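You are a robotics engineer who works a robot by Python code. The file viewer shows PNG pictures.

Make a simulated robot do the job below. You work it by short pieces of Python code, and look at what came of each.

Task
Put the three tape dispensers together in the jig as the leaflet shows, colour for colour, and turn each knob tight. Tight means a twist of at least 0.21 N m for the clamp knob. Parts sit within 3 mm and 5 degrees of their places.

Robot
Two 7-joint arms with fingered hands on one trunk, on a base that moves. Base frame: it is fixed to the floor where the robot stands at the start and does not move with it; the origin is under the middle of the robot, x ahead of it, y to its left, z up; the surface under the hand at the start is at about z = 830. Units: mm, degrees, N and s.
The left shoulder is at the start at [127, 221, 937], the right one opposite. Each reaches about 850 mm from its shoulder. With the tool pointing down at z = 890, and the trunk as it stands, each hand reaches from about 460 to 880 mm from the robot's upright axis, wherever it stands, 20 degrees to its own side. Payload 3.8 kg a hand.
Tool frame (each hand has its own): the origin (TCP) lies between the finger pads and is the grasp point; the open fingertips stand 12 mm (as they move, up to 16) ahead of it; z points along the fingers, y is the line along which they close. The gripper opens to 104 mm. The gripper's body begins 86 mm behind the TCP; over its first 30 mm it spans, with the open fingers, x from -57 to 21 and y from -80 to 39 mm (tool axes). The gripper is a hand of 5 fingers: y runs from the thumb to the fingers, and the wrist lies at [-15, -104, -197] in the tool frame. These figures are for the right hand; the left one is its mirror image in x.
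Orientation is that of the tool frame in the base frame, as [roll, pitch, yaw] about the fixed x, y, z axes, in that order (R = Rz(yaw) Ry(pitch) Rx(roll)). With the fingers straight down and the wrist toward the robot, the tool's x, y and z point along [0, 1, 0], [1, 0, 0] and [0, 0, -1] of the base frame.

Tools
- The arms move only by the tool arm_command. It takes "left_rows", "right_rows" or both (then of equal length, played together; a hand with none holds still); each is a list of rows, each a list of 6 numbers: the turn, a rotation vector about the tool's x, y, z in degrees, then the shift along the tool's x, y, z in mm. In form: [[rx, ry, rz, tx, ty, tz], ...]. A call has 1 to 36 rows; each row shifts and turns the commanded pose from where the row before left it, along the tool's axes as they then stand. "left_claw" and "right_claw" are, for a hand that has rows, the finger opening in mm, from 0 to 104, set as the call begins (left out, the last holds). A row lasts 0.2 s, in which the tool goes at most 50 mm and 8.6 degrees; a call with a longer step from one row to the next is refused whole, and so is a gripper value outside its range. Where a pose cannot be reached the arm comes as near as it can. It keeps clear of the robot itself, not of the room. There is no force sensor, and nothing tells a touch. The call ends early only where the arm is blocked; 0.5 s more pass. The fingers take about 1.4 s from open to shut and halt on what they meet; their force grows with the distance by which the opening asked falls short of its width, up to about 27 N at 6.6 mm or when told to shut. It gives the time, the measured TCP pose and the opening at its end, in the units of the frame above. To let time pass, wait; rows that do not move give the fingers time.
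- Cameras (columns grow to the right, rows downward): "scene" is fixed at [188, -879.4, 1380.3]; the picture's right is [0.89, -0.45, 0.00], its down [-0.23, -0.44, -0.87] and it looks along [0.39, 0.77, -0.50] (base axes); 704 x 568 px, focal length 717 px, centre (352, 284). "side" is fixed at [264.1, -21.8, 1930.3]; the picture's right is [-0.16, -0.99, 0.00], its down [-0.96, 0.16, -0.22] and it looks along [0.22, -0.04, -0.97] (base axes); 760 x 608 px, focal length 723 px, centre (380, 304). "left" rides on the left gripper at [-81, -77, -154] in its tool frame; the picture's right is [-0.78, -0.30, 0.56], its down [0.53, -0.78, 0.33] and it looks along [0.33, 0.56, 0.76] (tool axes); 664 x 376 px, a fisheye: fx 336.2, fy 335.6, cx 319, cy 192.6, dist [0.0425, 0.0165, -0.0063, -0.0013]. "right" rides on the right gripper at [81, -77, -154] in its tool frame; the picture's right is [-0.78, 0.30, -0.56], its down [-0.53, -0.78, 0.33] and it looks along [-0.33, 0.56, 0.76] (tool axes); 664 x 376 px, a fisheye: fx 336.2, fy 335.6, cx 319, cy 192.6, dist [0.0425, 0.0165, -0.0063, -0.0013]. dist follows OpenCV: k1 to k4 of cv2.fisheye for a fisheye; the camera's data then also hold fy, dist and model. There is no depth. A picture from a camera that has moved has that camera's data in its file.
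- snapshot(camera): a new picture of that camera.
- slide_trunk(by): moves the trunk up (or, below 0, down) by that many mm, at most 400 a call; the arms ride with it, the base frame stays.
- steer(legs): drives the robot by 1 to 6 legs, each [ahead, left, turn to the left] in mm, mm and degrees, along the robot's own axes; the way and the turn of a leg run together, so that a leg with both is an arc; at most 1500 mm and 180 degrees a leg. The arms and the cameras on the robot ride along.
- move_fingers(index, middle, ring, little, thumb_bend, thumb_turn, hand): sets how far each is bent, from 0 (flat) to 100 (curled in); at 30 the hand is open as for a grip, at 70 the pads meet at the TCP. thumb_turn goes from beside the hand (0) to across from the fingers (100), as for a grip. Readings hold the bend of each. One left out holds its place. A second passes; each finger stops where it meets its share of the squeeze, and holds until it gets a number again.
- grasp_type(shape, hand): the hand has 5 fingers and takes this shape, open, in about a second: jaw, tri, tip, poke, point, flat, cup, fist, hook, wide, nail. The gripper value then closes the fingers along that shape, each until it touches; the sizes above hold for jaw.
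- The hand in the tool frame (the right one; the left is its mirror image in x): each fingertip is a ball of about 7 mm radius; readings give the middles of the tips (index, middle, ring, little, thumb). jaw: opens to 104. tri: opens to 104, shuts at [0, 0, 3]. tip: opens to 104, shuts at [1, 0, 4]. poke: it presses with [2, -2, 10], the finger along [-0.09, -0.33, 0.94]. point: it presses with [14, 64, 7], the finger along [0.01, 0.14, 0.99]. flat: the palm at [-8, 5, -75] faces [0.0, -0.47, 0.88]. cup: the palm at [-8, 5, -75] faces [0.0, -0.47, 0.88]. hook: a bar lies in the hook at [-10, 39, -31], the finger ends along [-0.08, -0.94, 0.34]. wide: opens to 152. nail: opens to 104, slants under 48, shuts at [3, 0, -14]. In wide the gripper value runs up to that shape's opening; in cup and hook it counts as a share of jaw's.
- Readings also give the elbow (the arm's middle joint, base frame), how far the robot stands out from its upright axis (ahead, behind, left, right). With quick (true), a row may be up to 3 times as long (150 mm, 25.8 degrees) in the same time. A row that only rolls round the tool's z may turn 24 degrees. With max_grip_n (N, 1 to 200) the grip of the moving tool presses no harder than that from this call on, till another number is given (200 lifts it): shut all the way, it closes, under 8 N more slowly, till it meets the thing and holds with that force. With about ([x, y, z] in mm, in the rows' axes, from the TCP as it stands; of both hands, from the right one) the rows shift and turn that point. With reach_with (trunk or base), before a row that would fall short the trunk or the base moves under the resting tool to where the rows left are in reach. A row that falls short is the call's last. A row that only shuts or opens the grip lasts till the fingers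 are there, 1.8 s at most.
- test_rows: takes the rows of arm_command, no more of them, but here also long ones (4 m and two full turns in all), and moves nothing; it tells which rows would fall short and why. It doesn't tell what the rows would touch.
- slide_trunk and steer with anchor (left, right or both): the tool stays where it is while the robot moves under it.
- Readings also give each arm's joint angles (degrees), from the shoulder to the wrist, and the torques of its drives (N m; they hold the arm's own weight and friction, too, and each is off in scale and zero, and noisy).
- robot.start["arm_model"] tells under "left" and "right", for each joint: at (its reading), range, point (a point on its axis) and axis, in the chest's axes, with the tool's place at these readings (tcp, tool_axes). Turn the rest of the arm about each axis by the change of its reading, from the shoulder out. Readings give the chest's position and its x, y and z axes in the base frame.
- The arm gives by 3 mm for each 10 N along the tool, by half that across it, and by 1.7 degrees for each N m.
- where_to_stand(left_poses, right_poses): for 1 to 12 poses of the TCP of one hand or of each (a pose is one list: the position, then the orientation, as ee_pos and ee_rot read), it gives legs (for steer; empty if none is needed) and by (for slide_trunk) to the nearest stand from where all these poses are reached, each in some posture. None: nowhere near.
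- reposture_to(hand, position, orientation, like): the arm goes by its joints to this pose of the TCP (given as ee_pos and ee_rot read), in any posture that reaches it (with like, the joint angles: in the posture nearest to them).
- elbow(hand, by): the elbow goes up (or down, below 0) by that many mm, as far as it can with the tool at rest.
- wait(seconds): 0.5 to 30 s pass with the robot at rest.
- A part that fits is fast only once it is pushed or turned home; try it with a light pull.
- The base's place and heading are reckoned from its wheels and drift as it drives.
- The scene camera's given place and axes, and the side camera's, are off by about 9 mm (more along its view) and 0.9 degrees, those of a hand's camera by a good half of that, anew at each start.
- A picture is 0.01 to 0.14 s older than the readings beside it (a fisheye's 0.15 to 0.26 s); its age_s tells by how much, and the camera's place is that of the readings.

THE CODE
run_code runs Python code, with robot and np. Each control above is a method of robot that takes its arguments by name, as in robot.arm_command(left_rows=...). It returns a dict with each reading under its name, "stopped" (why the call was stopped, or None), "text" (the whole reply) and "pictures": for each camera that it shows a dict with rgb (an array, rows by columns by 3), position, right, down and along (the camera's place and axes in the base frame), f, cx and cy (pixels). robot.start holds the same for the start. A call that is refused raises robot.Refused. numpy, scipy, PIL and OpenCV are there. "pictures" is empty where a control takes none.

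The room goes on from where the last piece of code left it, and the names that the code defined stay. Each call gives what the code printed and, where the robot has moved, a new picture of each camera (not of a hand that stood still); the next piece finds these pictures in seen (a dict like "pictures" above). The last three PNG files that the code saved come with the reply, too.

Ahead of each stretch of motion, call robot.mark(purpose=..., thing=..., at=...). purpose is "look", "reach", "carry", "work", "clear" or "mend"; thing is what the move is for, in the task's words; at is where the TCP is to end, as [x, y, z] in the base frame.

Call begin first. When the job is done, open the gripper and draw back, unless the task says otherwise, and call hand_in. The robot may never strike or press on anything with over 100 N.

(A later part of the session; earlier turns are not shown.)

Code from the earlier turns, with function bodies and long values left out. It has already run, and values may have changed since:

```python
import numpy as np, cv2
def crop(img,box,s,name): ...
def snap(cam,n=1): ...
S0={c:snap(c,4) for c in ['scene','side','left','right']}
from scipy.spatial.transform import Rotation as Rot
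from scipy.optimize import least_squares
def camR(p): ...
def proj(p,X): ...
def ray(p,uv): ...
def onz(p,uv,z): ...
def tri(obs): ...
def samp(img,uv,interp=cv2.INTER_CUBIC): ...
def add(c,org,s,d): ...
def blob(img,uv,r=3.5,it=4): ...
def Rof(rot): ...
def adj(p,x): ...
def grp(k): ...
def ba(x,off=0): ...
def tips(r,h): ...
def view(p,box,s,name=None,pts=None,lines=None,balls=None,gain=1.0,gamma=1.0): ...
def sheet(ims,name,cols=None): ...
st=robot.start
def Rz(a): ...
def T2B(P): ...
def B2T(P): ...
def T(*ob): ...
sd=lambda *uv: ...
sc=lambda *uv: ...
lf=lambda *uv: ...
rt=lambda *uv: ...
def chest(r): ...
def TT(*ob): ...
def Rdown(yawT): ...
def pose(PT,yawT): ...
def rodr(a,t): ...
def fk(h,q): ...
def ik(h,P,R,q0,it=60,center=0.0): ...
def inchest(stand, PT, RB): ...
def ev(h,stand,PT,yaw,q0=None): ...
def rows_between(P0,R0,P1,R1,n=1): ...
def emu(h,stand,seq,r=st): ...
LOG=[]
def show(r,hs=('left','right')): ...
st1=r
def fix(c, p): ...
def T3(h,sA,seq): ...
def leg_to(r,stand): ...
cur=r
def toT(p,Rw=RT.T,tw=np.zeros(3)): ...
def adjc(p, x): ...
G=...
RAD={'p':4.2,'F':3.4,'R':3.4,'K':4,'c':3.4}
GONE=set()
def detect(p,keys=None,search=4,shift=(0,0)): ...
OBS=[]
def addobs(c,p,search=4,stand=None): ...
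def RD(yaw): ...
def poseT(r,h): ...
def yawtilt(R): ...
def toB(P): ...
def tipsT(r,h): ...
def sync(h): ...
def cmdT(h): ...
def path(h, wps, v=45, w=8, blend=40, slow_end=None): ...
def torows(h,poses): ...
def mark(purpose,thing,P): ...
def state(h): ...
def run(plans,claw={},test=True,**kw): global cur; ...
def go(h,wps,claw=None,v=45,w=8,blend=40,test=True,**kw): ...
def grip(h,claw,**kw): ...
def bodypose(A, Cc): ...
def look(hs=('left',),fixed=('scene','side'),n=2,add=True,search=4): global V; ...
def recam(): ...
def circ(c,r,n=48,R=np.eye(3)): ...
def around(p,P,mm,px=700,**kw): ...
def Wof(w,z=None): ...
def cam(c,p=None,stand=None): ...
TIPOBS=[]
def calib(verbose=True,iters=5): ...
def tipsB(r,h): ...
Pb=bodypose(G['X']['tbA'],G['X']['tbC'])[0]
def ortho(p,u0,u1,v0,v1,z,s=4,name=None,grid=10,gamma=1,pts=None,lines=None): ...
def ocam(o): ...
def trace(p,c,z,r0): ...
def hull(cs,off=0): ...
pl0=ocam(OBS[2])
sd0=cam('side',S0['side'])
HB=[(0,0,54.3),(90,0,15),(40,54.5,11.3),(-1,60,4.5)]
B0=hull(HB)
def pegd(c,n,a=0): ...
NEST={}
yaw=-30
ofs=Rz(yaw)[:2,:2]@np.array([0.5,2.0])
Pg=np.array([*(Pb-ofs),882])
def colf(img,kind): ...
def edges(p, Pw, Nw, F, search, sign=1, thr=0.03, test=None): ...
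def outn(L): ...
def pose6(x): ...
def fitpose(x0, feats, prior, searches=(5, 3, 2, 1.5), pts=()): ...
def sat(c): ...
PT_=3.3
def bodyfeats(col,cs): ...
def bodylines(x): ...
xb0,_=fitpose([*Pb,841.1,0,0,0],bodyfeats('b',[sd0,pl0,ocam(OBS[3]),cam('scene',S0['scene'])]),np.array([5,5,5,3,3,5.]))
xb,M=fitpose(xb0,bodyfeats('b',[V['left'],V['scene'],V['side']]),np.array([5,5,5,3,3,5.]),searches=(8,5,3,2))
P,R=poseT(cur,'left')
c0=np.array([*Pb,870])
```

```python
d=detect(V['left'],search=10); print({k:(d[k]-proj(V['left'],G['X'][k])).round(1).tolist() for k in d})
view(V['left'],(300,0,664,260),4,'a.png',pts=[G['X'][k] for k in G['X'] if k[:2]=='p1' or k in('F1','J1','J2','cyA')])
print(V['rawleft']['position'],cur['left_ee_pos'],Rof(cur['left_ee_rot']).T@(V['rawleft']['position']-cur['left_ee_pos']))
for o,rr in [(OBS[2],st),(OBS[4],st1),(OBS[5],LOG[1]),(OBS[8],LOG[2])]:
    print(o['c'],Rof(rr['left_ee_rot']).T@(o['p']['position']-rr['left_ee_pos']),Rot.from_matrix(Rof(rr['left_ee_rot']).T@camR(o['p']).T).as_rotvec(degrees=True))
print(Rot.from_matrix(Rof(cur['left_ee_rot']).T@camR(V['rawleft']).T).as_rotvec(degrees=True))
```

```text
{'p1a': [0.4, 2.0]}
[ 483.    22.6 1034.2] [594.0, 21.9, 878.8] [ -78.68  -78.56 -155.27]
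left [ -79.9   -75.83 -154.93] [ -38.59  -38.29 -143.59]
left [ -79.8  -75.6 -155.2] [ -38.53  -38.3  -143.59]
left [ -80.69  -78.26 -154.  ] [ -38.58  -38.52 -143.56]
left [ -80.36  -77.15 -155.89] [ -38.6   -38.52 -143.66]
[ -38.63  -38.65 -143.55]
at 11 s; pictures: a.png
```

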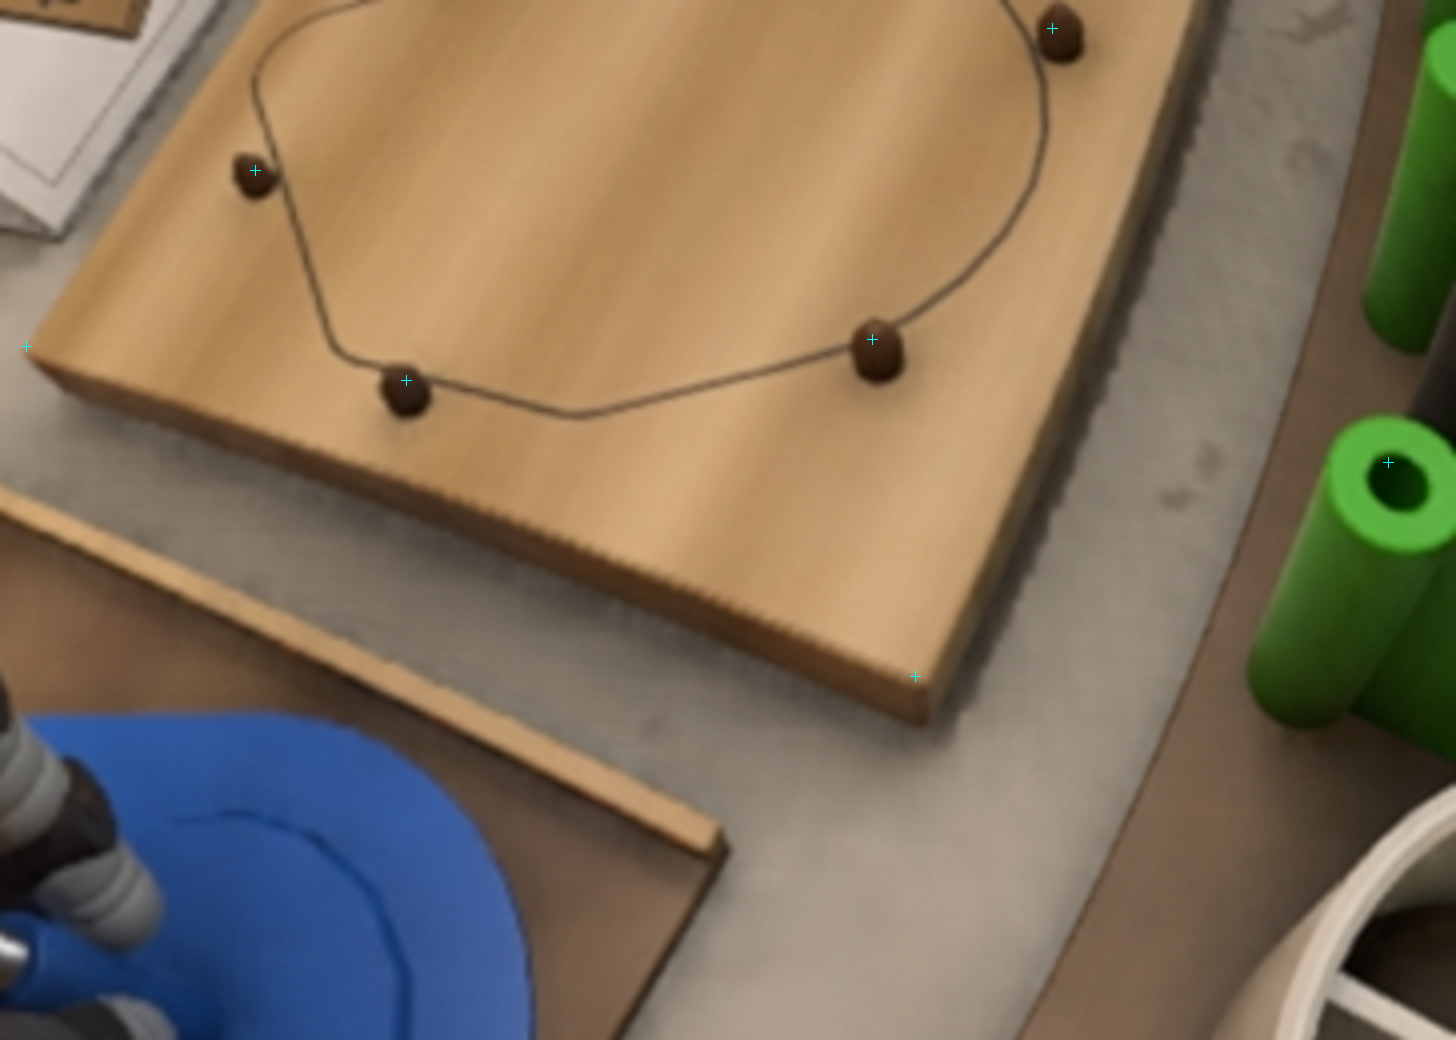

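```python
def detect(p,keys=None,search=4,shift=(0,0)):
    out={}; g0=p['rgb'].astype(np.float32).max(2); Hh,Ww=g0.shape
    g3=cv2.morphologyEx(g0,cv2.MORPH_CLOSE,cv2.getStructuringElement(cv2.MORPH_ELLIPSE,(5,5)))
    for k in (keys or G['X']):
        if k[0] not in RAD or k in GONE: continue
        P=G['X'][k]; dv=P-p['position']
        if dv@p['along']<0.3*np.linalg.norm(dv): continue
        uv=proj(p,P)+shift; rp=RAD[k[0]]*p['f']/np.linalg.norm(dv); r=rp*1.5+1.2
        g=g3 if rp>4.5 and k[0]=='p' else g0
        if min(uv)<r-1 or uv[0]>Ww-r+1 or uv[1]>Hh-r+1: continue
        a=np.arange(-search,search+.01,.5); DX,DY=np.meshgrid(a,a); t=np.linspace(0,2*np.pi,12,endpoint=False)
        ring=lambda rr,c:np.stack([samp(g,np.stack([np.clip(c[0]+rr*np.cos(x),.5,Ww-.5),np.clip(c[1]+rr*np.sin(x),.5,Hh-.5)],-1),cv2.INTER_LINEAR) for x in t])
        cc=(DX+uv[0],DY+uv[1]); sc=np.percentile(ring(r,cc),20,axis=0)/((ring(rp*.3,cc).mean(0)+ring(rp*.65,cc).mean(0))/2+3)
        i=np.unravel_index(sc.argmax(),sc.shape)
        if sc[i]<(1.55 if k[0]=='p' else 1.35): continue
        u=blob(g,(cc[0][i],cc[1][i]),r)
        if not np.isfinite(u).all() or np.linalg.norm(u-[cc[0][i],cc[1][i]])>1.2+.25*rp: continue
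        if min(u)<r-1 or u[0]>Ww-r+1 or u[1]>Hh-r+1: continue
        rg=ring(r,(np.array([[u[0]]]),np.array([[u[1]]]))).ravel()
        if k[0]=='p' and rg.min()<.5*np.median(rg): continue
        out[k]=u
    return out
d=detect(V['left'],search=8); print({k:(d[k]-proj(V['left'],G['X'][k])).round(1).tolist() for k in d})
V['oleft']=addobs('left',V['rawleft'],8)
o=OBS[8]; o['ob']=detect(ocam(o),search=3); print(o['ob'].keys())
for o,rr in zip(OBS[2:],[st,st,st1,LOG[1],st1,LOG[1],LOG[2],cur]): o['r']=rr; o['given']=dict(o['p'])
import copy
Gs=copy.deepcopy(G)
def fromtool(o):
    h=o['c']; sx=-1 if h=='left' else 1; p=dict(o['given']); R=Rof(o['r'][h+'_ee_rot'])
    M=Rot.from_rotvec(np.array([-38.58,38.45*sx,143.59*sx]),degrees=True).as_matrix()
    p['position']=np.array(o['r'][h+'_ee_pos'])+R@[81*sx,-77,-154]; p['right'],p['down'],p['along']=(R@M).T; return p
TIP0=TIPOBS; TIPOBS=[]
SN=np.array([.6]*3+[.15]*3)
print('given'); calib(); 
for o in OBS[2:]: print(o['c'],o['n'])
for o in OBS[2:]: o['p']=fromtool(o); print((o['p']['position']-o['given']['position']).round(2),Rot.from_matrix(camR(o['p']).T@camR(o['given'])).as_rotvec(degrees=True))
print('tool'); calib()
for o in OBS[2:]: print(o['c'],o['n'])
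```

```text
{'F1': [2.2, 5.1], 'p1a': [0.2, 2.0], 'p1e': [1.4, 4.1], 'p1f': [0.0, 3.2]}
obs left 4 median px err [0.79 3.65]
dict_keys(['F1', 'cyA', 'cyC', 'p1a', 'p1b', 'p1c', 'p1d', 'p1e', 'p1f', 'p2f'])
given
rms 0.61 E [-1.62  5.06  6.02 -0.39  0.12 -0.24] [ 0.47 -3.55 -1.07  0.31  0.39 -0.08] z 3.55 W [ 0.77 -1.37 -0.03] sd 2.339180410805497 [1.78 1.99 0.16] last n [ 0.07 -0.5   0.54 -0.    0.03 -0.09]
left [ 0.42 -0.19 -0.19  0.03  0.02 -0.02]
right [-0.68 -0.18  1.01  0.04  0.08  0.04]
left [-0.46  0.12 -0.42  0.08 -0.05 -0.07]
left [-0.29  0.11  0.47 -0.08 -0.    0.08]
right [ 0.48 -0.11 -0.55  0.08  0.03 -0.01]
right [ 0.15  0.17 -0.26 -0.05 -0.03 -0.05]
left [ 0.18  0.64 -0.18 -0.12  0.04  0.04]
left [ 0.07 -0.5   0.54 -0.    0.03 -0.09]
[-1.17 -1.1  -0.93] [-0.04 -0.11  0.  ]
[-0.46 -0.27 -0.5 ] [-0.02 -0.07 -0.04]
[-1.4 -1.2 -1.2] [-0.   -0.12  0.02]
[ 0.77 -1.05  0.  ] [0.04 0.03 0.02]
[-0.79 -0.97  1.44] [0.16 0.29 0.14]
[-0.02  0.56  0.5 ] [ 0.06  0.03 -0.08]
[-0.08 -0.65 -1.89] [ 0.05  0.04 -0.07]
[-0.58 -2.73 -1.28] [0.11 0.11 0.02]
tool
rms 0.61 E [-1.58  5.56  4.15 -0.42  0.11 -0.25] [ 0.49 -2.04 -1.24  0.36  0.48 -0.1 ] z 3.07 W [ 2.19 -0.35 -0.02] sd 2.2965554355368987 [1.74 2.02 0.16] last n [-0.44 -0.07  0.29  0.07 -0.13 -0.04]
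left [ 0.55 -0.18  0.01 -0.06  0.05  0.  ]
right [-0.36  0.05  0.01 -0.01 -0.08 -0.03]
left [-0.41  0.04 -0.24  0.01 -0.   -0.06]
left [ 0.31  0.1   0.92 -0.06  0.09  0.1 ]
right [ 0.1  -0.24  0.09  0.1   0.16  0.07]
right [ 0.26  0.11 -0.15 -0.01  0.03 -0.06]
left [-0.06  0.26 -0.74 -0.04  0.01 -0.05]
left [-0.44 -0.07  0.29  0.07 -0.13 -0.04]
at 11 s; pictures: none, as the robot has not moved
```

```python
def blendp(h,given,r):
    a=fromtool(dict(c=h,given=given,r=r)); p={k:v for k,v in given.items() if k!='all'}
    p['position']=(a['position']+given['position'])/2
    M=Rot.from_matrix(np.array([camR(a).T,camR(given).T])).mean().as_matrix(); p['right'],p['down'],p['along']=M.T; return p
for o in OBS[2:]: o['p']=blendp(o['c'],o['given'],o['r'])
TIPOBS=[(c,OBS[8]['p'],Pt,uv,3.) for c,p,Pt,uv,sg in TIP0]
def look(hs=('left',),fixed=('scene','side'),n=2,add=True,search=6,cal=True):
    global V
    V={}
    for c in fixed: V[c]=cam(c,snap(c,n))
    for h in hs:
        given=snap(h,n); raw=blendp(h,given,cur); V['raw'+h]=raw; o=addobs(h,raw,search) if add else None; V['o'+h]=o; V[h]=cam(h,raw)
        if o is not None: o['r']=cur; o['given']={k:v for k,v in given.items() if k not in('all','rgb')}
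    if cal and any(V['o'+h] is not None for h in hs): calib(iters=3); recam()
    return V
V['rawleft']=OBS[-1]['p']
calib(); recam()
for n in (1,2,3):
    s=least_squares(lambda x:pegd(x[:2],n)-x[2],[566.4,7.9-149.6*(n-1),4.6]); NEST[n]=s.x[:2]; print(n,s.x)
sd0=cam('side',S0['side']); pl0=ocam(OBS[2])
xb0,_=fitpose([*Pb,841.1,0,0,0],bodyfeats('b',[sd0,pl0,ocam(OBS[3]),cam('scene',S0['scene'])]),np.array([5,5,5,3,3,5.]))
xb,M=fitpose(xb0,bodyfeats('b',[V['left'],V['scene'],V['side']]),np.array([5,5,5,3,3,5.]),searches=(8,5,3,2))
P,R=poseT(cur,'left'); print('TCP',P,cmdT('left')[0],'spindle in tool',R.T@(pose6(xb)[0]+pose6(xb)[1]@[0,0,38]-P))
sheet([around(V['left'],c0,70,800,lines=bodylines(xb),balls=tipsT(cur,'left')),around(V['scene'],c0+[20,0,0],90,800,lines=bodylines(xb),balls=tipsT(cur,'left')[[0,4]])],'a.png')
```

```text
rms 0.6 E [-0.54  6.4   5.22 -0.41  0.13 -0.26] [-0.13 -1.62 -0.81  0.33  0.43 -0.1 ] z 4.39 W [ 2.57 -0.87 -0.04] sd 1.8807722065835948 [1.45 1.75 0.16] last n [-0.12 -0.38  0.39  0.05 -0.03 -0.07]
1 [565.02   7.92   4.81]
2 [ 564.97 -141.82    4.78]
3 [ 564.94 -291.52    4.83]
fit [571.49 184.53 842.21  -0.49   0.04  -0.2 ] sd [0.07 0.07 0.1  0.11 0.1  0.14] n [204, 205, 201, 178] med 0.37
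fit [570.06 185.09 842.42  -0.72  -0.    -0.05] sd [0.1  0.07 0.18 0.15 0.18 0.18] n [153, 134, 95] med 0.67
TCP [568.4  181.19 883.19] [569.64 181.86 883.03] spindle in tool [ 4.61 -0.75  2.79]
at 11 s; pictures: a.png
```

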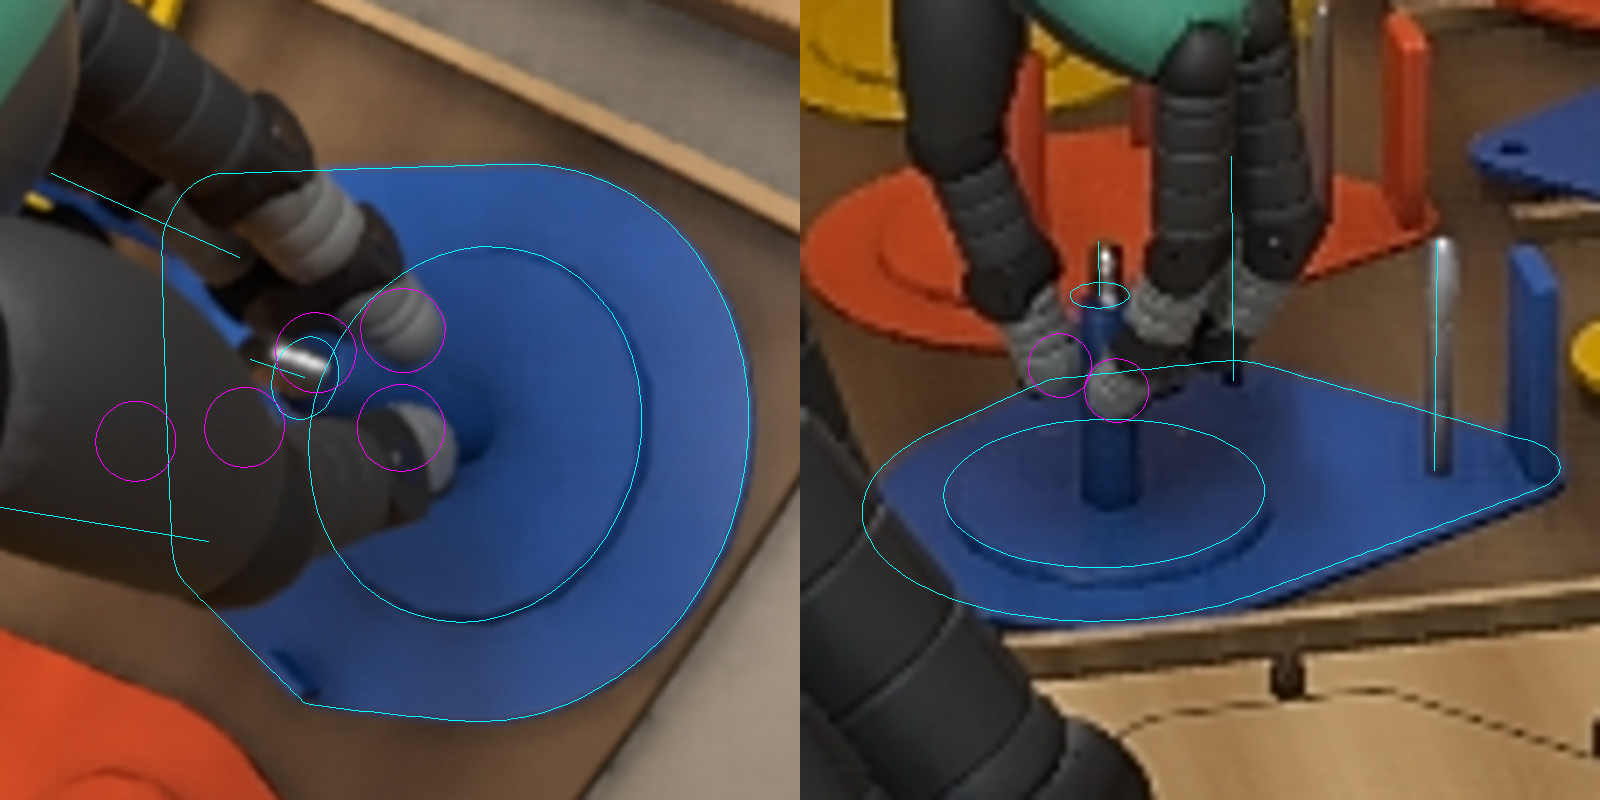

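```python
Pc=cmdT('left')[0]; dlt=np.array([*(NEST[2]-[570.6,185.0]),0])
mark('carry','blue dispenser body',Pc+dlt+[0,0,13])
go('left',[(Pc+[0,0,55],yaw),(Pc+dlt+[0,0,55],yaw),(Pc+dlt+[0,0,30],yaw)],blend=[35,25],v=42)
print(cur['left_fingertips'])
look()
x1=xb.copy(); x1[:3]+=dlt+[0,0,30]
xh,M=fitpose(x1,bodyfeats('b',[V['left'],V['scene'],V['side']]),np.array([5,5,5,3,3,5.]),searches=(8,5,3,2))
c0=xh[:3]+[10,0,10]
sheet([around(V['left'],c0,90,800,lines=bodylines(xh),pts=[G['X']['p2'+k] for k in 'abcdef']),around(V['scene'],c0+[10,0,0],100,800,lines=bodylines(xh),pts=[G['X']['p2'+k] for k in 'abcdef'])],'a.png')
```

```text
11 rows left P [ 562.2 -145.8  913.9] yaw/tilt [-30.08   0.14   0.04] meas-cmd [-1.81 -0.87  0.85] [ 0.04 -0.14 -0.08] gap 1.4 elb [ 501.  250. 1088.] q [109.  41. -88. 117.  61. -80.  72.] t 13.5
[[-5.3, 1.8, 2.2], [12.9, 12.5, 5.0], [27.1, 2.4, 0.9], [41.8, 4.0, -11.6], [-0.8, -3.2, 1.3]]
obs left 11 median px err [0.22 0.34]
rms 0.68 E [-0.68  5.97  5.14 -0.53  0.17 -0.19] [-0.06 -1.33 -0.32  0.33  0.39 -0.1 ] z 5.15 W [ 2.53 -0.89 -0.05] sd 1.8022620604104496 [1.4  1.5  0.13] last n [-0.58 -0.48 -1.03 -0.08  0.11  0.03]
fit [ 559.41 -141.01  878.23    7.61   11.65   -2.74] sd [0.14 0.09 0.22 0.17 0.28 0.55] n [86, 74, 69] med 0.61
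at 13 s; pictures: scene, left, side, a.png
```

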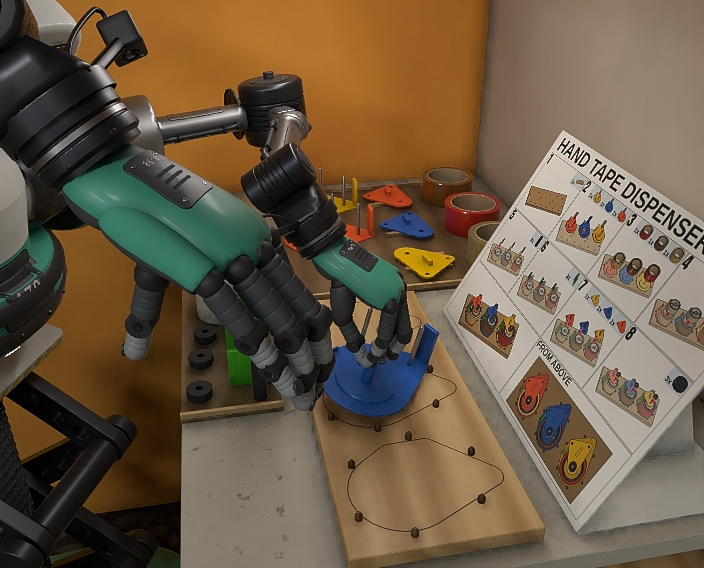

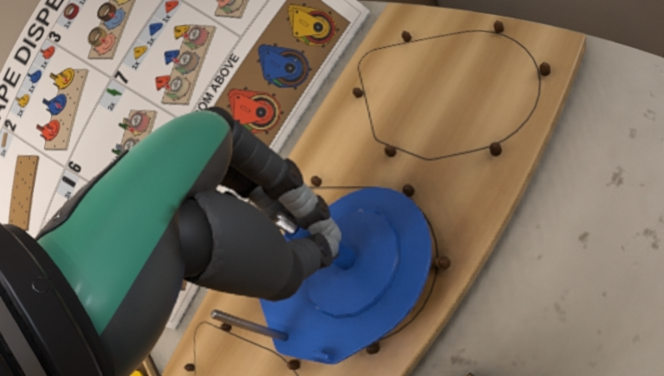

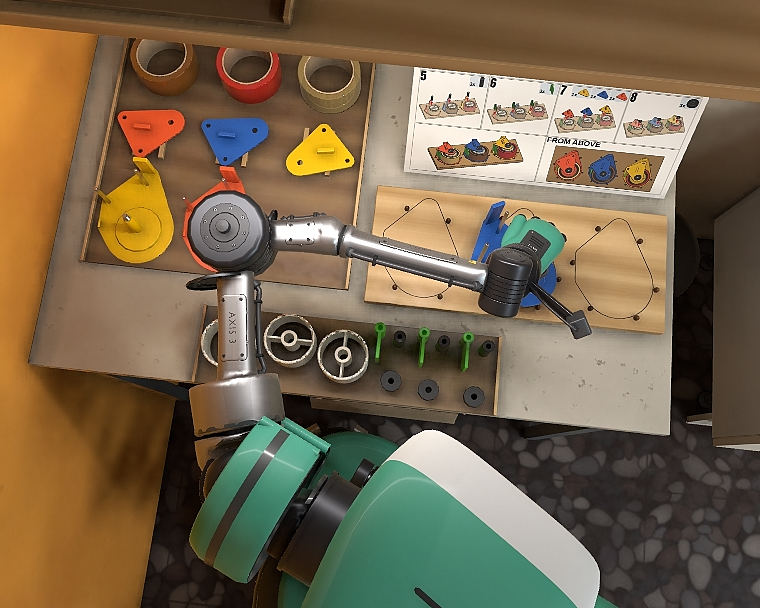

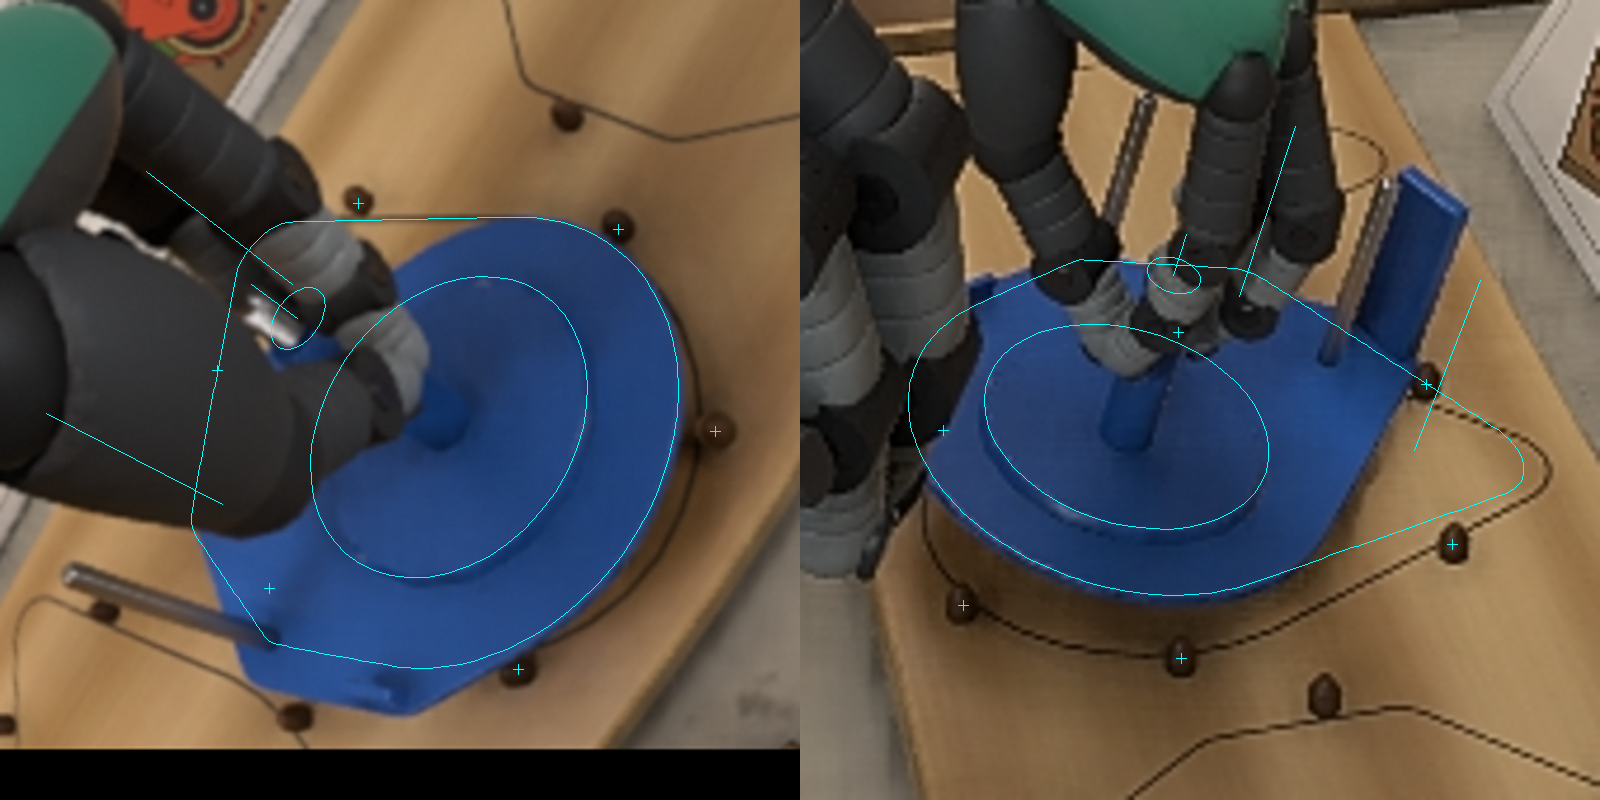

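```python
x1=xh.copy(); x1[5]=35; x1[3:5]=(Rz(-38)@[7.6,11.6,0])[:2]
def pxs(p,P,mm,px,xy):
    uv=proj(p,np.array(P,float)); k=int(mm*p['f']/np.linalg.norm(P-p['position'])); return np.array([int(round(uv[0]-k)),int(round(uv[1]-k))])+np.array(xy)/(px/2/k)
pts=[(V['left'],[40,54.5,60],pxs(V['left'],c0,90,800,(71,574)),1.),(V['left'],[40,54.5,3.3],pxs(V['left'],c0,90,800,(272,636)),1.),
     (V['scene'],[40,54.5,60],pxs(V['scene'],c0+[10,0,0],100,800,(348,97)),.6),(V['scene'],[76,0,60],pxs(V['scene'],c0+[10,0,0],100,800,(588,183)),.6),(V['scene'],[76,0,3.3],pxs(V['scene'],c0+[10,0,0],100,800,(528,360)),.6)]
x1=least_squares(lambda x:np.concatenate([proj(p,pose6(x)[1]@np.array(Pm)+x[:3])-uv for p,Pm,uv,sg in pts]+[(x[:3]-xh[:3])]),x1).x; print(x1)
xh2,M=fitpose(x1,bodyfeats('b',[V['left'],V['scene'],V['side']]),np.array([5,5,5,5,5,5.]),searches=(5,3,2),pts=pts)
P,R=poseT(cur,'left'); Po,Ro=pose6(xh2); print('axis in tool',[R.T@(Po+Ro@[0,0,z]-P) for z in (25,35,45,55,65)]); W_=B0@Ro.T+Po; print('lowest',W_[W_[:,2].argmin()],'highest',W_[:,2].max())
sheet([around(V['left'],c0,90,800,lines=bodylines(xh2),balls=tipsT(cur,'left')),around(V['scene'],c0+[10,0,0],100,800,lines=bodylines(xh2))],'a.png')
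sheet([around(V['left'],P,35,800,gamma=.6),around(V['scene'],P,40,800,gamma=.6)],'b.png')
print(cur['left_bend'],cur['left_joint torques'])
```

```text
[ 558.88 -142.3   877.46   10.28    9.92   30.94]
fit [ 559.12 -140.89  874.93   10.94    9.07   31.29] sd [0.08 0.08 0.13 0.12 0.11 0.18] n [165, 132, 87] med 0.55
axis in tool [array([ 3.99,  0.87, 15.5 ]), array([4.48, 3.29, 5.81]), array([ 4.96,  5.72, -3.88]), array([  5.45,   8.15, -13.57]), array([  5.94,  10.58, -23.26])]
lowest [648.23 -97.99 857.14] highest 888.260234436404
[72.0, 64.0, 71.0, 71.0, 71.0, 100.0] [14.37, 1.57, 6.12, -0.46, -1.13, 0.33, -0.05]
at 13 s; pictures: a.png, b.png
```

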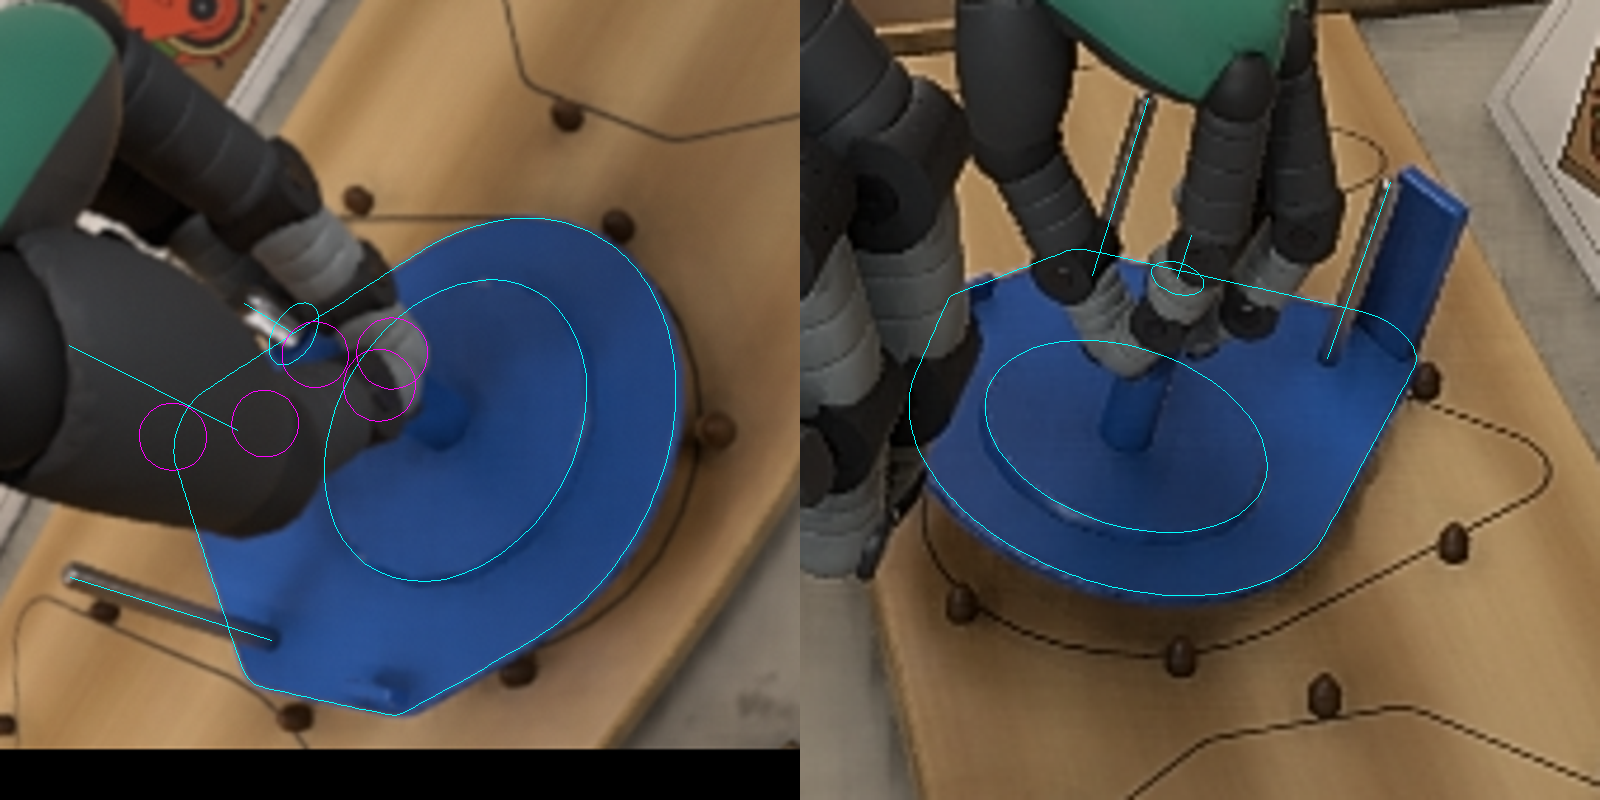

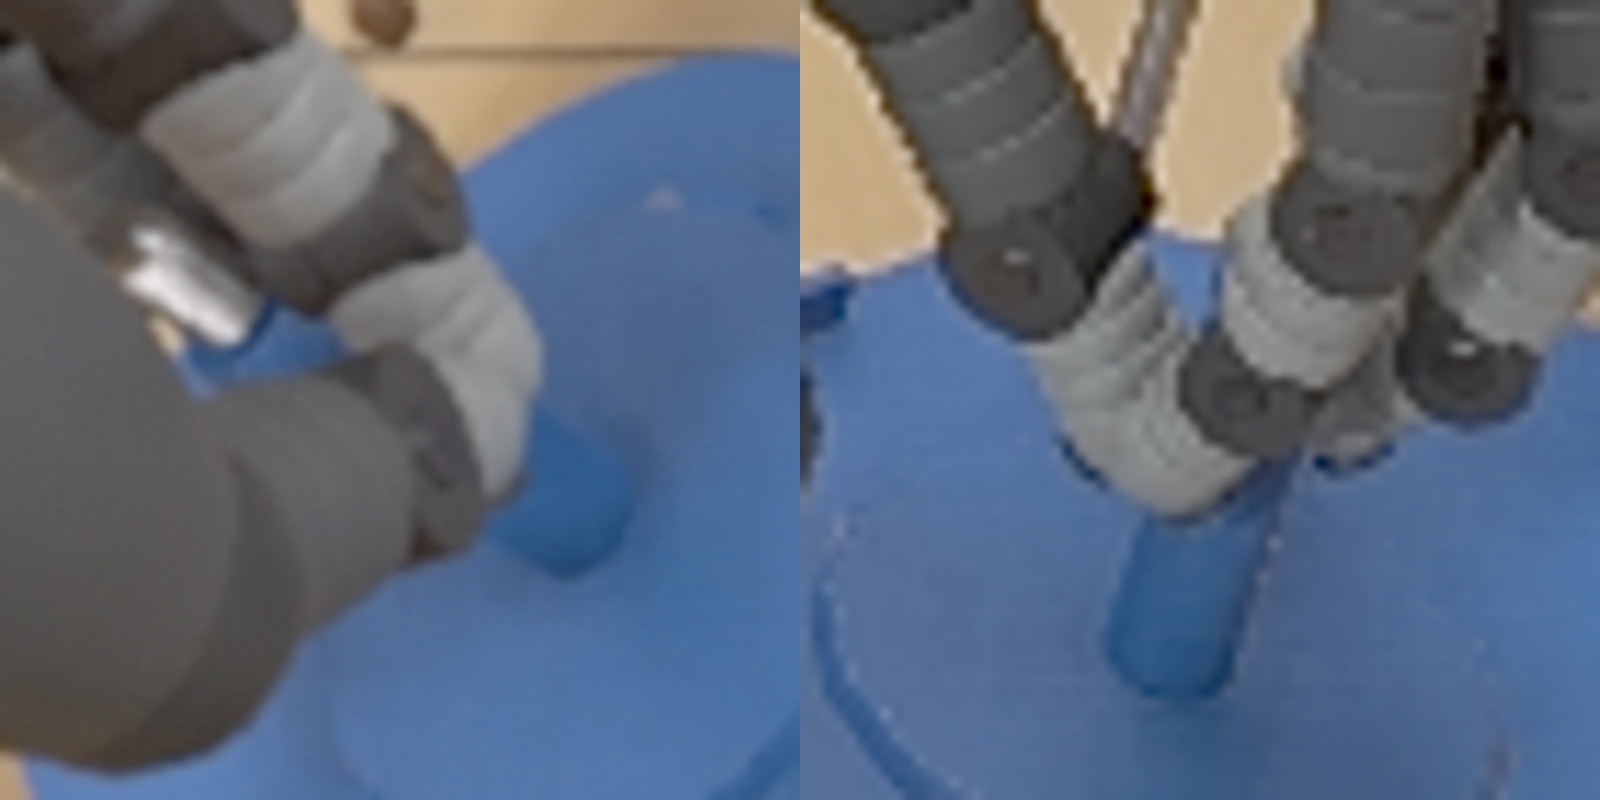

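```python
def retarget(h,x,Pn,yawn=0,tilt=(0,0)):
    # commanded tool pose that brings a held thing from pose x to place Pn
    Pc,Rc=cmdT(h); Po,Ro=pose6(np.array(x,float)); D=pose6(np.array([0,0,0,*tilt,yawn],float))[1]@Ro.T
    return np.array(Pn,float)+D@(Pc-Po),D@Rc
w1=retarget('left',xh2,[561,-141,886],31); w2=retarget('left',xh2,[*NEST[2],882],0)
print(w2[0],yawtilt(w2[1]))
mark('mend','blue dispenser body',w2[0])
go('left',[w1,w2],v=15,w=5,blend=3)
print(cur['left_fingertips'])
look()
xh,M=fitpose([*NEST[2],882,0,3,0],bodyfeats('b',[V['left'],V['scene'],V['side']]),np.array([5,5,5,5,5,5.]),searches=(10,6,3,2))
c0=xh[:3]+[10,0,10]
sheet([around(V['left'],c0,90,800,lines=bodylines(xh),pts=[G['X']['p2'+k] for k in 'abcdef']),around(V['scene'],c0+[10,0,0],100,800,lines=bodylines(xh),pts=[G['X']['p2'+k] for k in 'abcdef'])],'a.png')
```

```text
[ 560.71 -140.4   921.13] [-61.63   8.98 -10.83]
11 rows left P [ 559.  -140.8  921.1] yaw/tilt [-61.58   9.07 -10.7 ] meas-cmd [-1.69 -0.38 -0.08] [ 0.12 -0.08  0.09] gap 0.9 elb [ 480.  325. 1082.] q [111.  57. -93. 126.  60. -50.  44.] t 16.8
[[-5.1, -1.4, 0.4], [13.5, 13.9, 5.8], [27.1, 2.4, 0.9], [41.8, 4.0, -11.6], [0.9, -4.0, 2.4]]
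obs left 8 median px err [0.31 0.14]
rms 0.67 E [-0.74  5.98  5.34 -0.54  0.18 -0.19] [-0.08 -1.34 -0.12  0.33  0.38 -0.09] z 5.53 W [ 2.37 -0.89 -0.05] sd 1.4135160985391746 [1.04 1.26 0.13] last n [-0.2  -0.06 -0.11 -0.01  0.02 -0.04]
fit [ 566.45 -143.09  880.17   -2.91    0.06  -16.64] sd [0.07 0.06 0.09 0.1  0.11 0.18] n [160, 151, 165] med 0.53
at 17 s; pictures: scene, left, side, a.png
```

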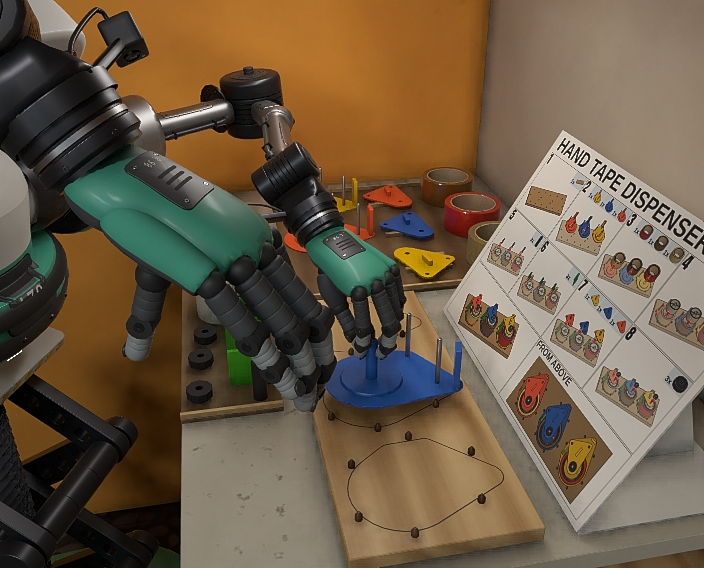

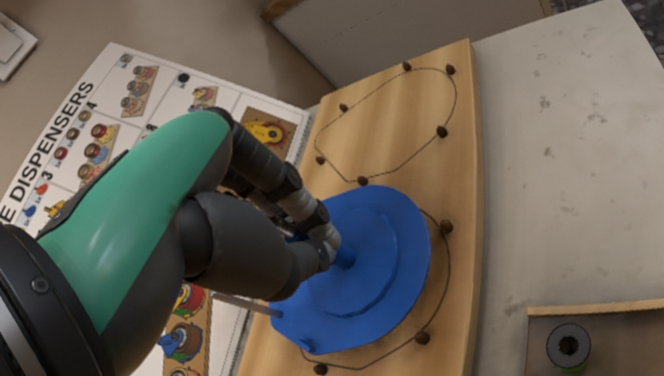

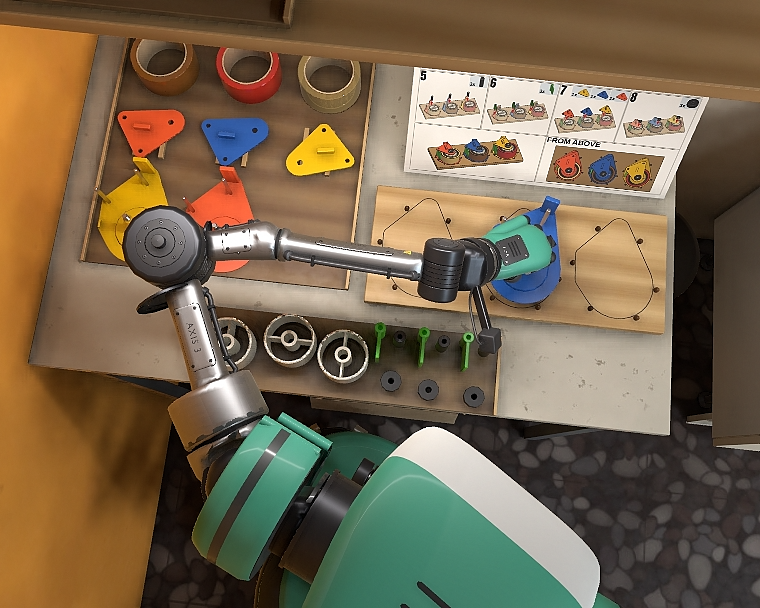

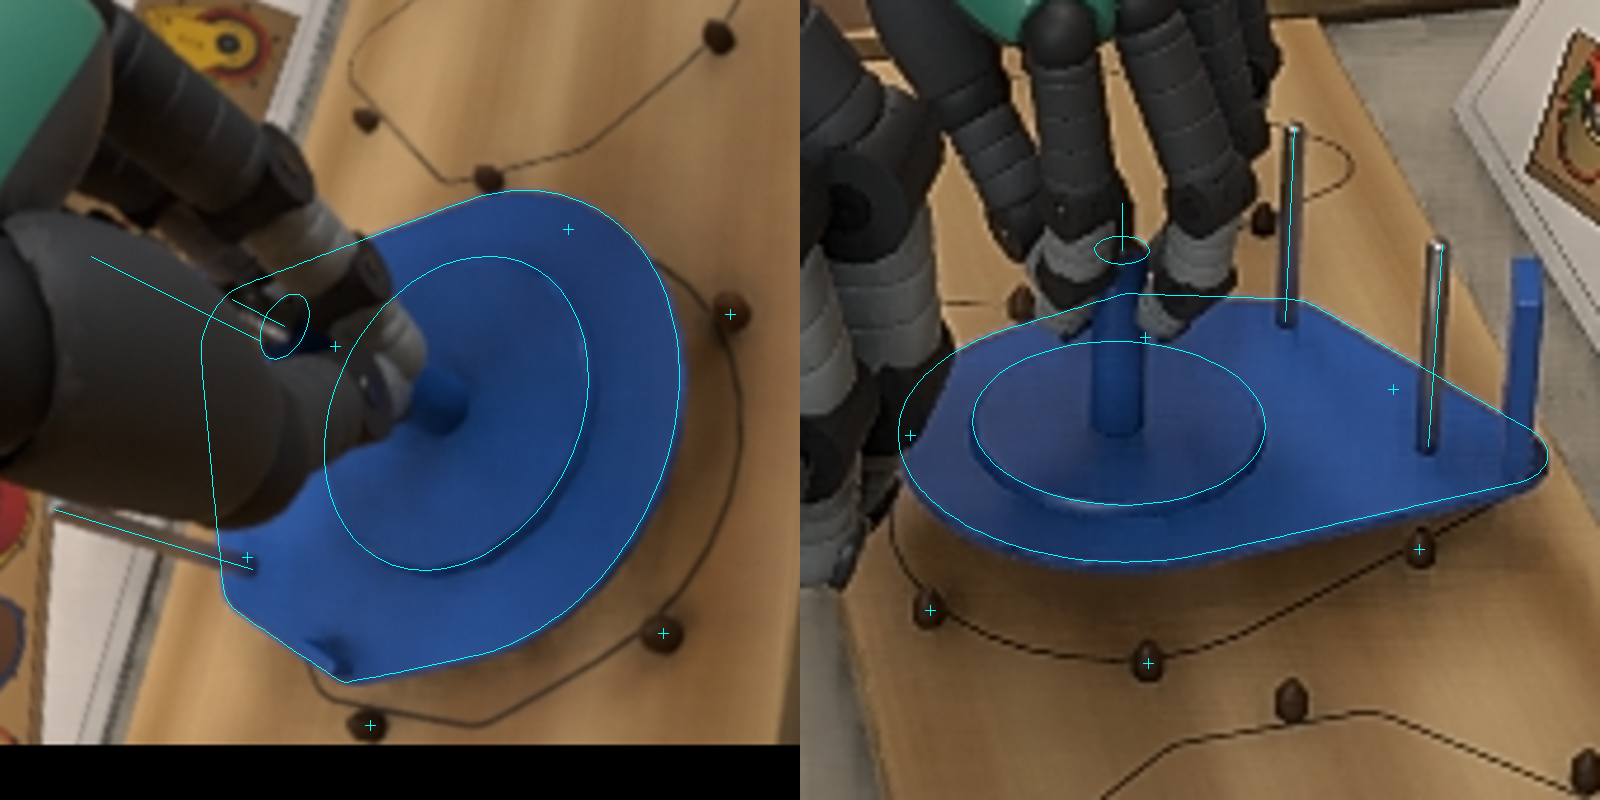

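```python
def bodycheck(col,x1,n,searches=(8,5,3,2),hs=('left',)):
    look(hs)
    xh,M=fitpose(x1,bodyfeats(col,[V[hs[0]],V['scene'],V['side']]),np.array([5,5,5,5,5,5.]),searches=searches)
    c0=xh[:3]+[10,0,10]; pg=[G['X'][f'p{n}{k}'] for k in 'abcdef']
    sheet([around(V[hs[0]],c0,90,800,lines=bodylines(xh),pts=pg),around(V['scene'],c0+[10,0,0],100,800,lines=bodylines(xh),pts=pg)],'a.png')
    print('off nest',xh[:2]-NEST[n],cur[hs[0]+'_fingertips']); return xh
w2=retarget('left',xh,[*NEST[2],870],0)
mark('carry','blue dispenser body',w2[0])
go('left',[w2],v=15,w=6)
xh=bodycheck('b',[*NEST[2],870,0,0,0],2)
```

```text
4 rows left P [ 558.1 -141.6  909.6] yaw/tilt [-45.23  11.46  -5.03] meas-cmd [-0.38  1.52 -1.69] [-0.09  0.33  0.19] gap 0.9 elb [ 494.  285. 1084.] q [110.  49. -94. 127.  48. -68.  66.] t 18.0
obs left 7 median px err [-2.95  1.72]
rms 0.68 E [-0.83  5.79  4.69 -0.54  0.15 -0.26] [ 0.14 -1.62 -0.43  0.39  0.37 -0.14] z 4.63 W [ 2.44  0.1  -0.16] sd 1.3411864960675766 [1.01 1.22 0.12] last n [ 0.84  0.18 -0.96  0.29  0.1   0.09]
fit [ 563.27 -143.1   868.84   -2.52   -0.03   -7.63] sd [0.11 0.06 0.11 0.1  0.1  0.15] n [163, 143, 148] med 0.5
off nest [-1.7  -1.28] [[-5.0, -1.5, 0.3], [11.9, 13.8, 5.5], [27.1, 2.4, 0.9], [41.8, 4.0, -11.6], [1.0, -6.3, 2.3]]
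at 18 s; pictures: scene, left, side, a.png
```

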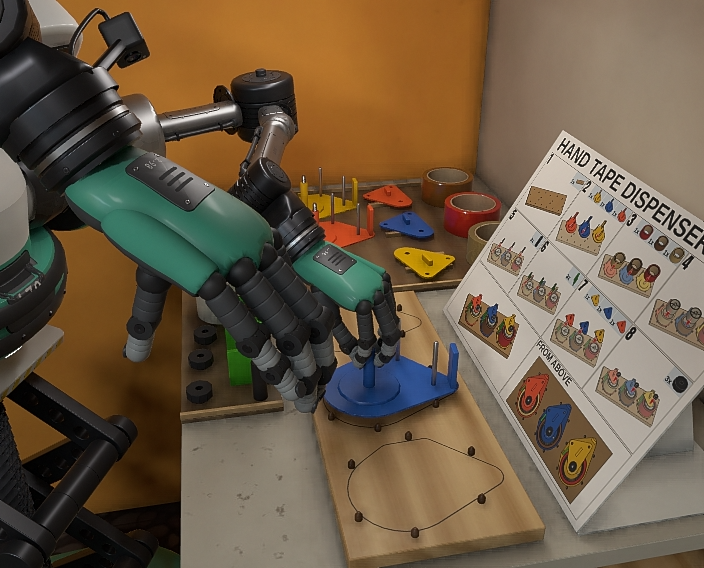

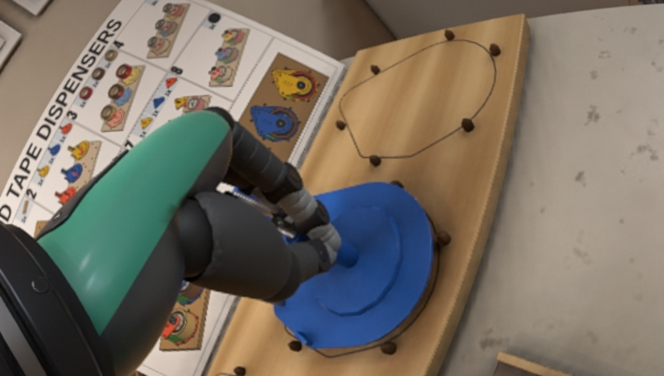

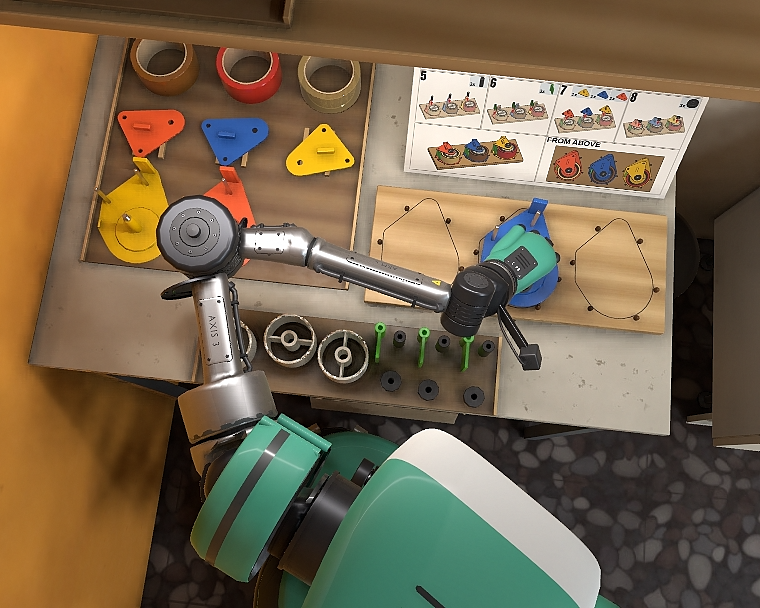

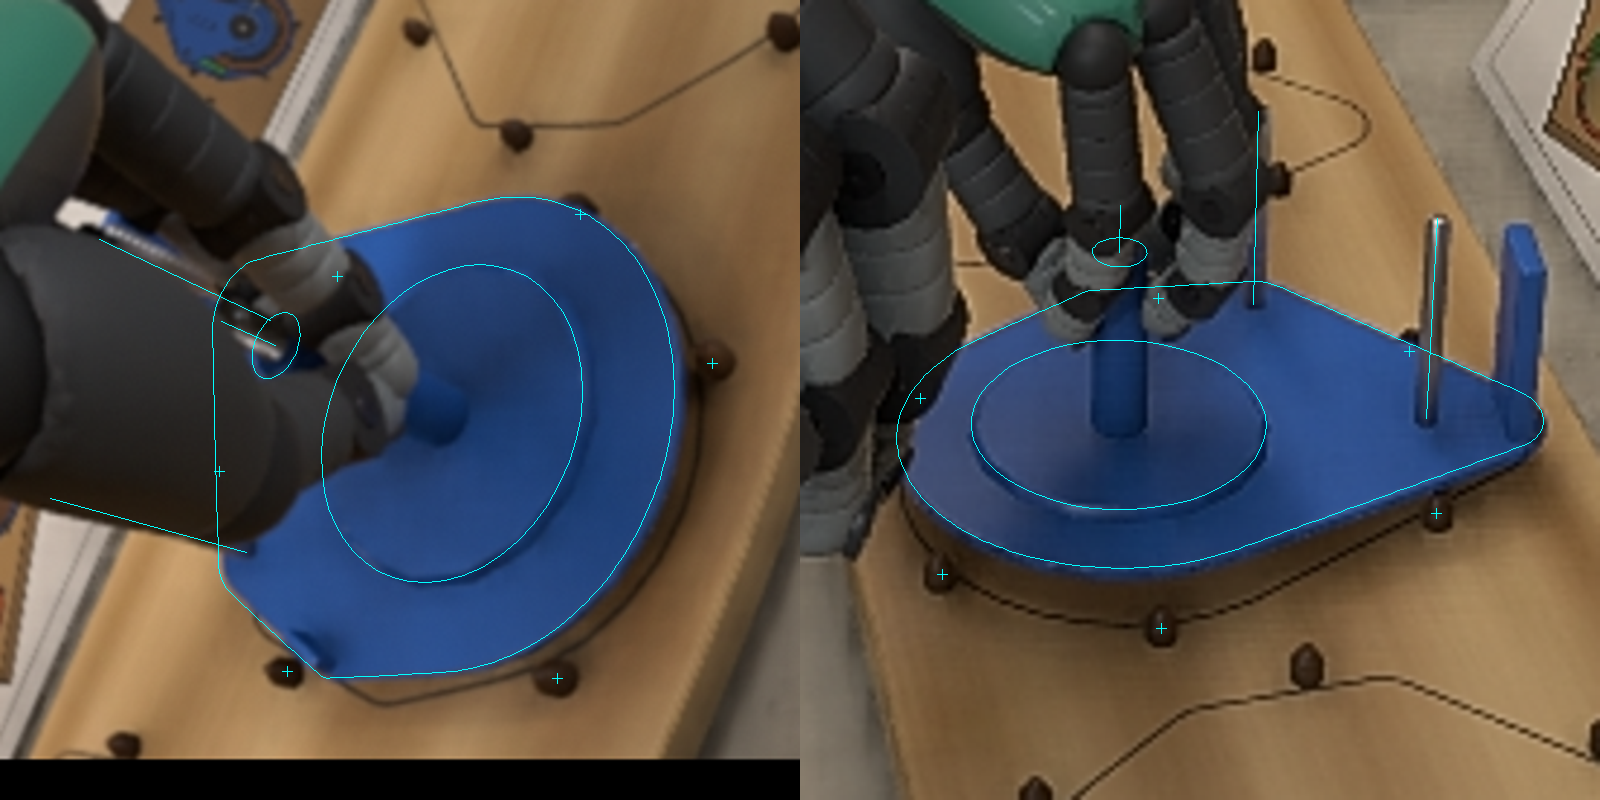

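```python
w1=retarget('left',xh,[*NEST[2],867],1.0); w2=retarget('left',xh,[*NEST[2],855],1.5)
mark('carry','blue dispenser body',w2[0])
run({'left':[w1,retarget('left',xh,[*NEST[2],861],1.2),w2]})
xh=bodycheck('b',[*NEST[2],856,0,0,0],2)
```

```text
Traceback (most recent call last):
  File "code32", line 4, in <module>
    run({'left':[w1,retarget('left',xh,[*NEST[2],861],1.2),w2]})
    ~~~^^^^^^^^^^^^^^^^^^^^^^^^^^^^^^^^^^^^^^^^^^^^^^^^^^^^^^^^^
  File "code18", line 55, in run
    cur=robot.arm_command(**args,**kw); LOG.append(cur); Rw,tw=Wof(G['W'][STAND])
Refused: row 1 steps farther than a row can; nothing moved
at 18 s; pictures: scene, side
```

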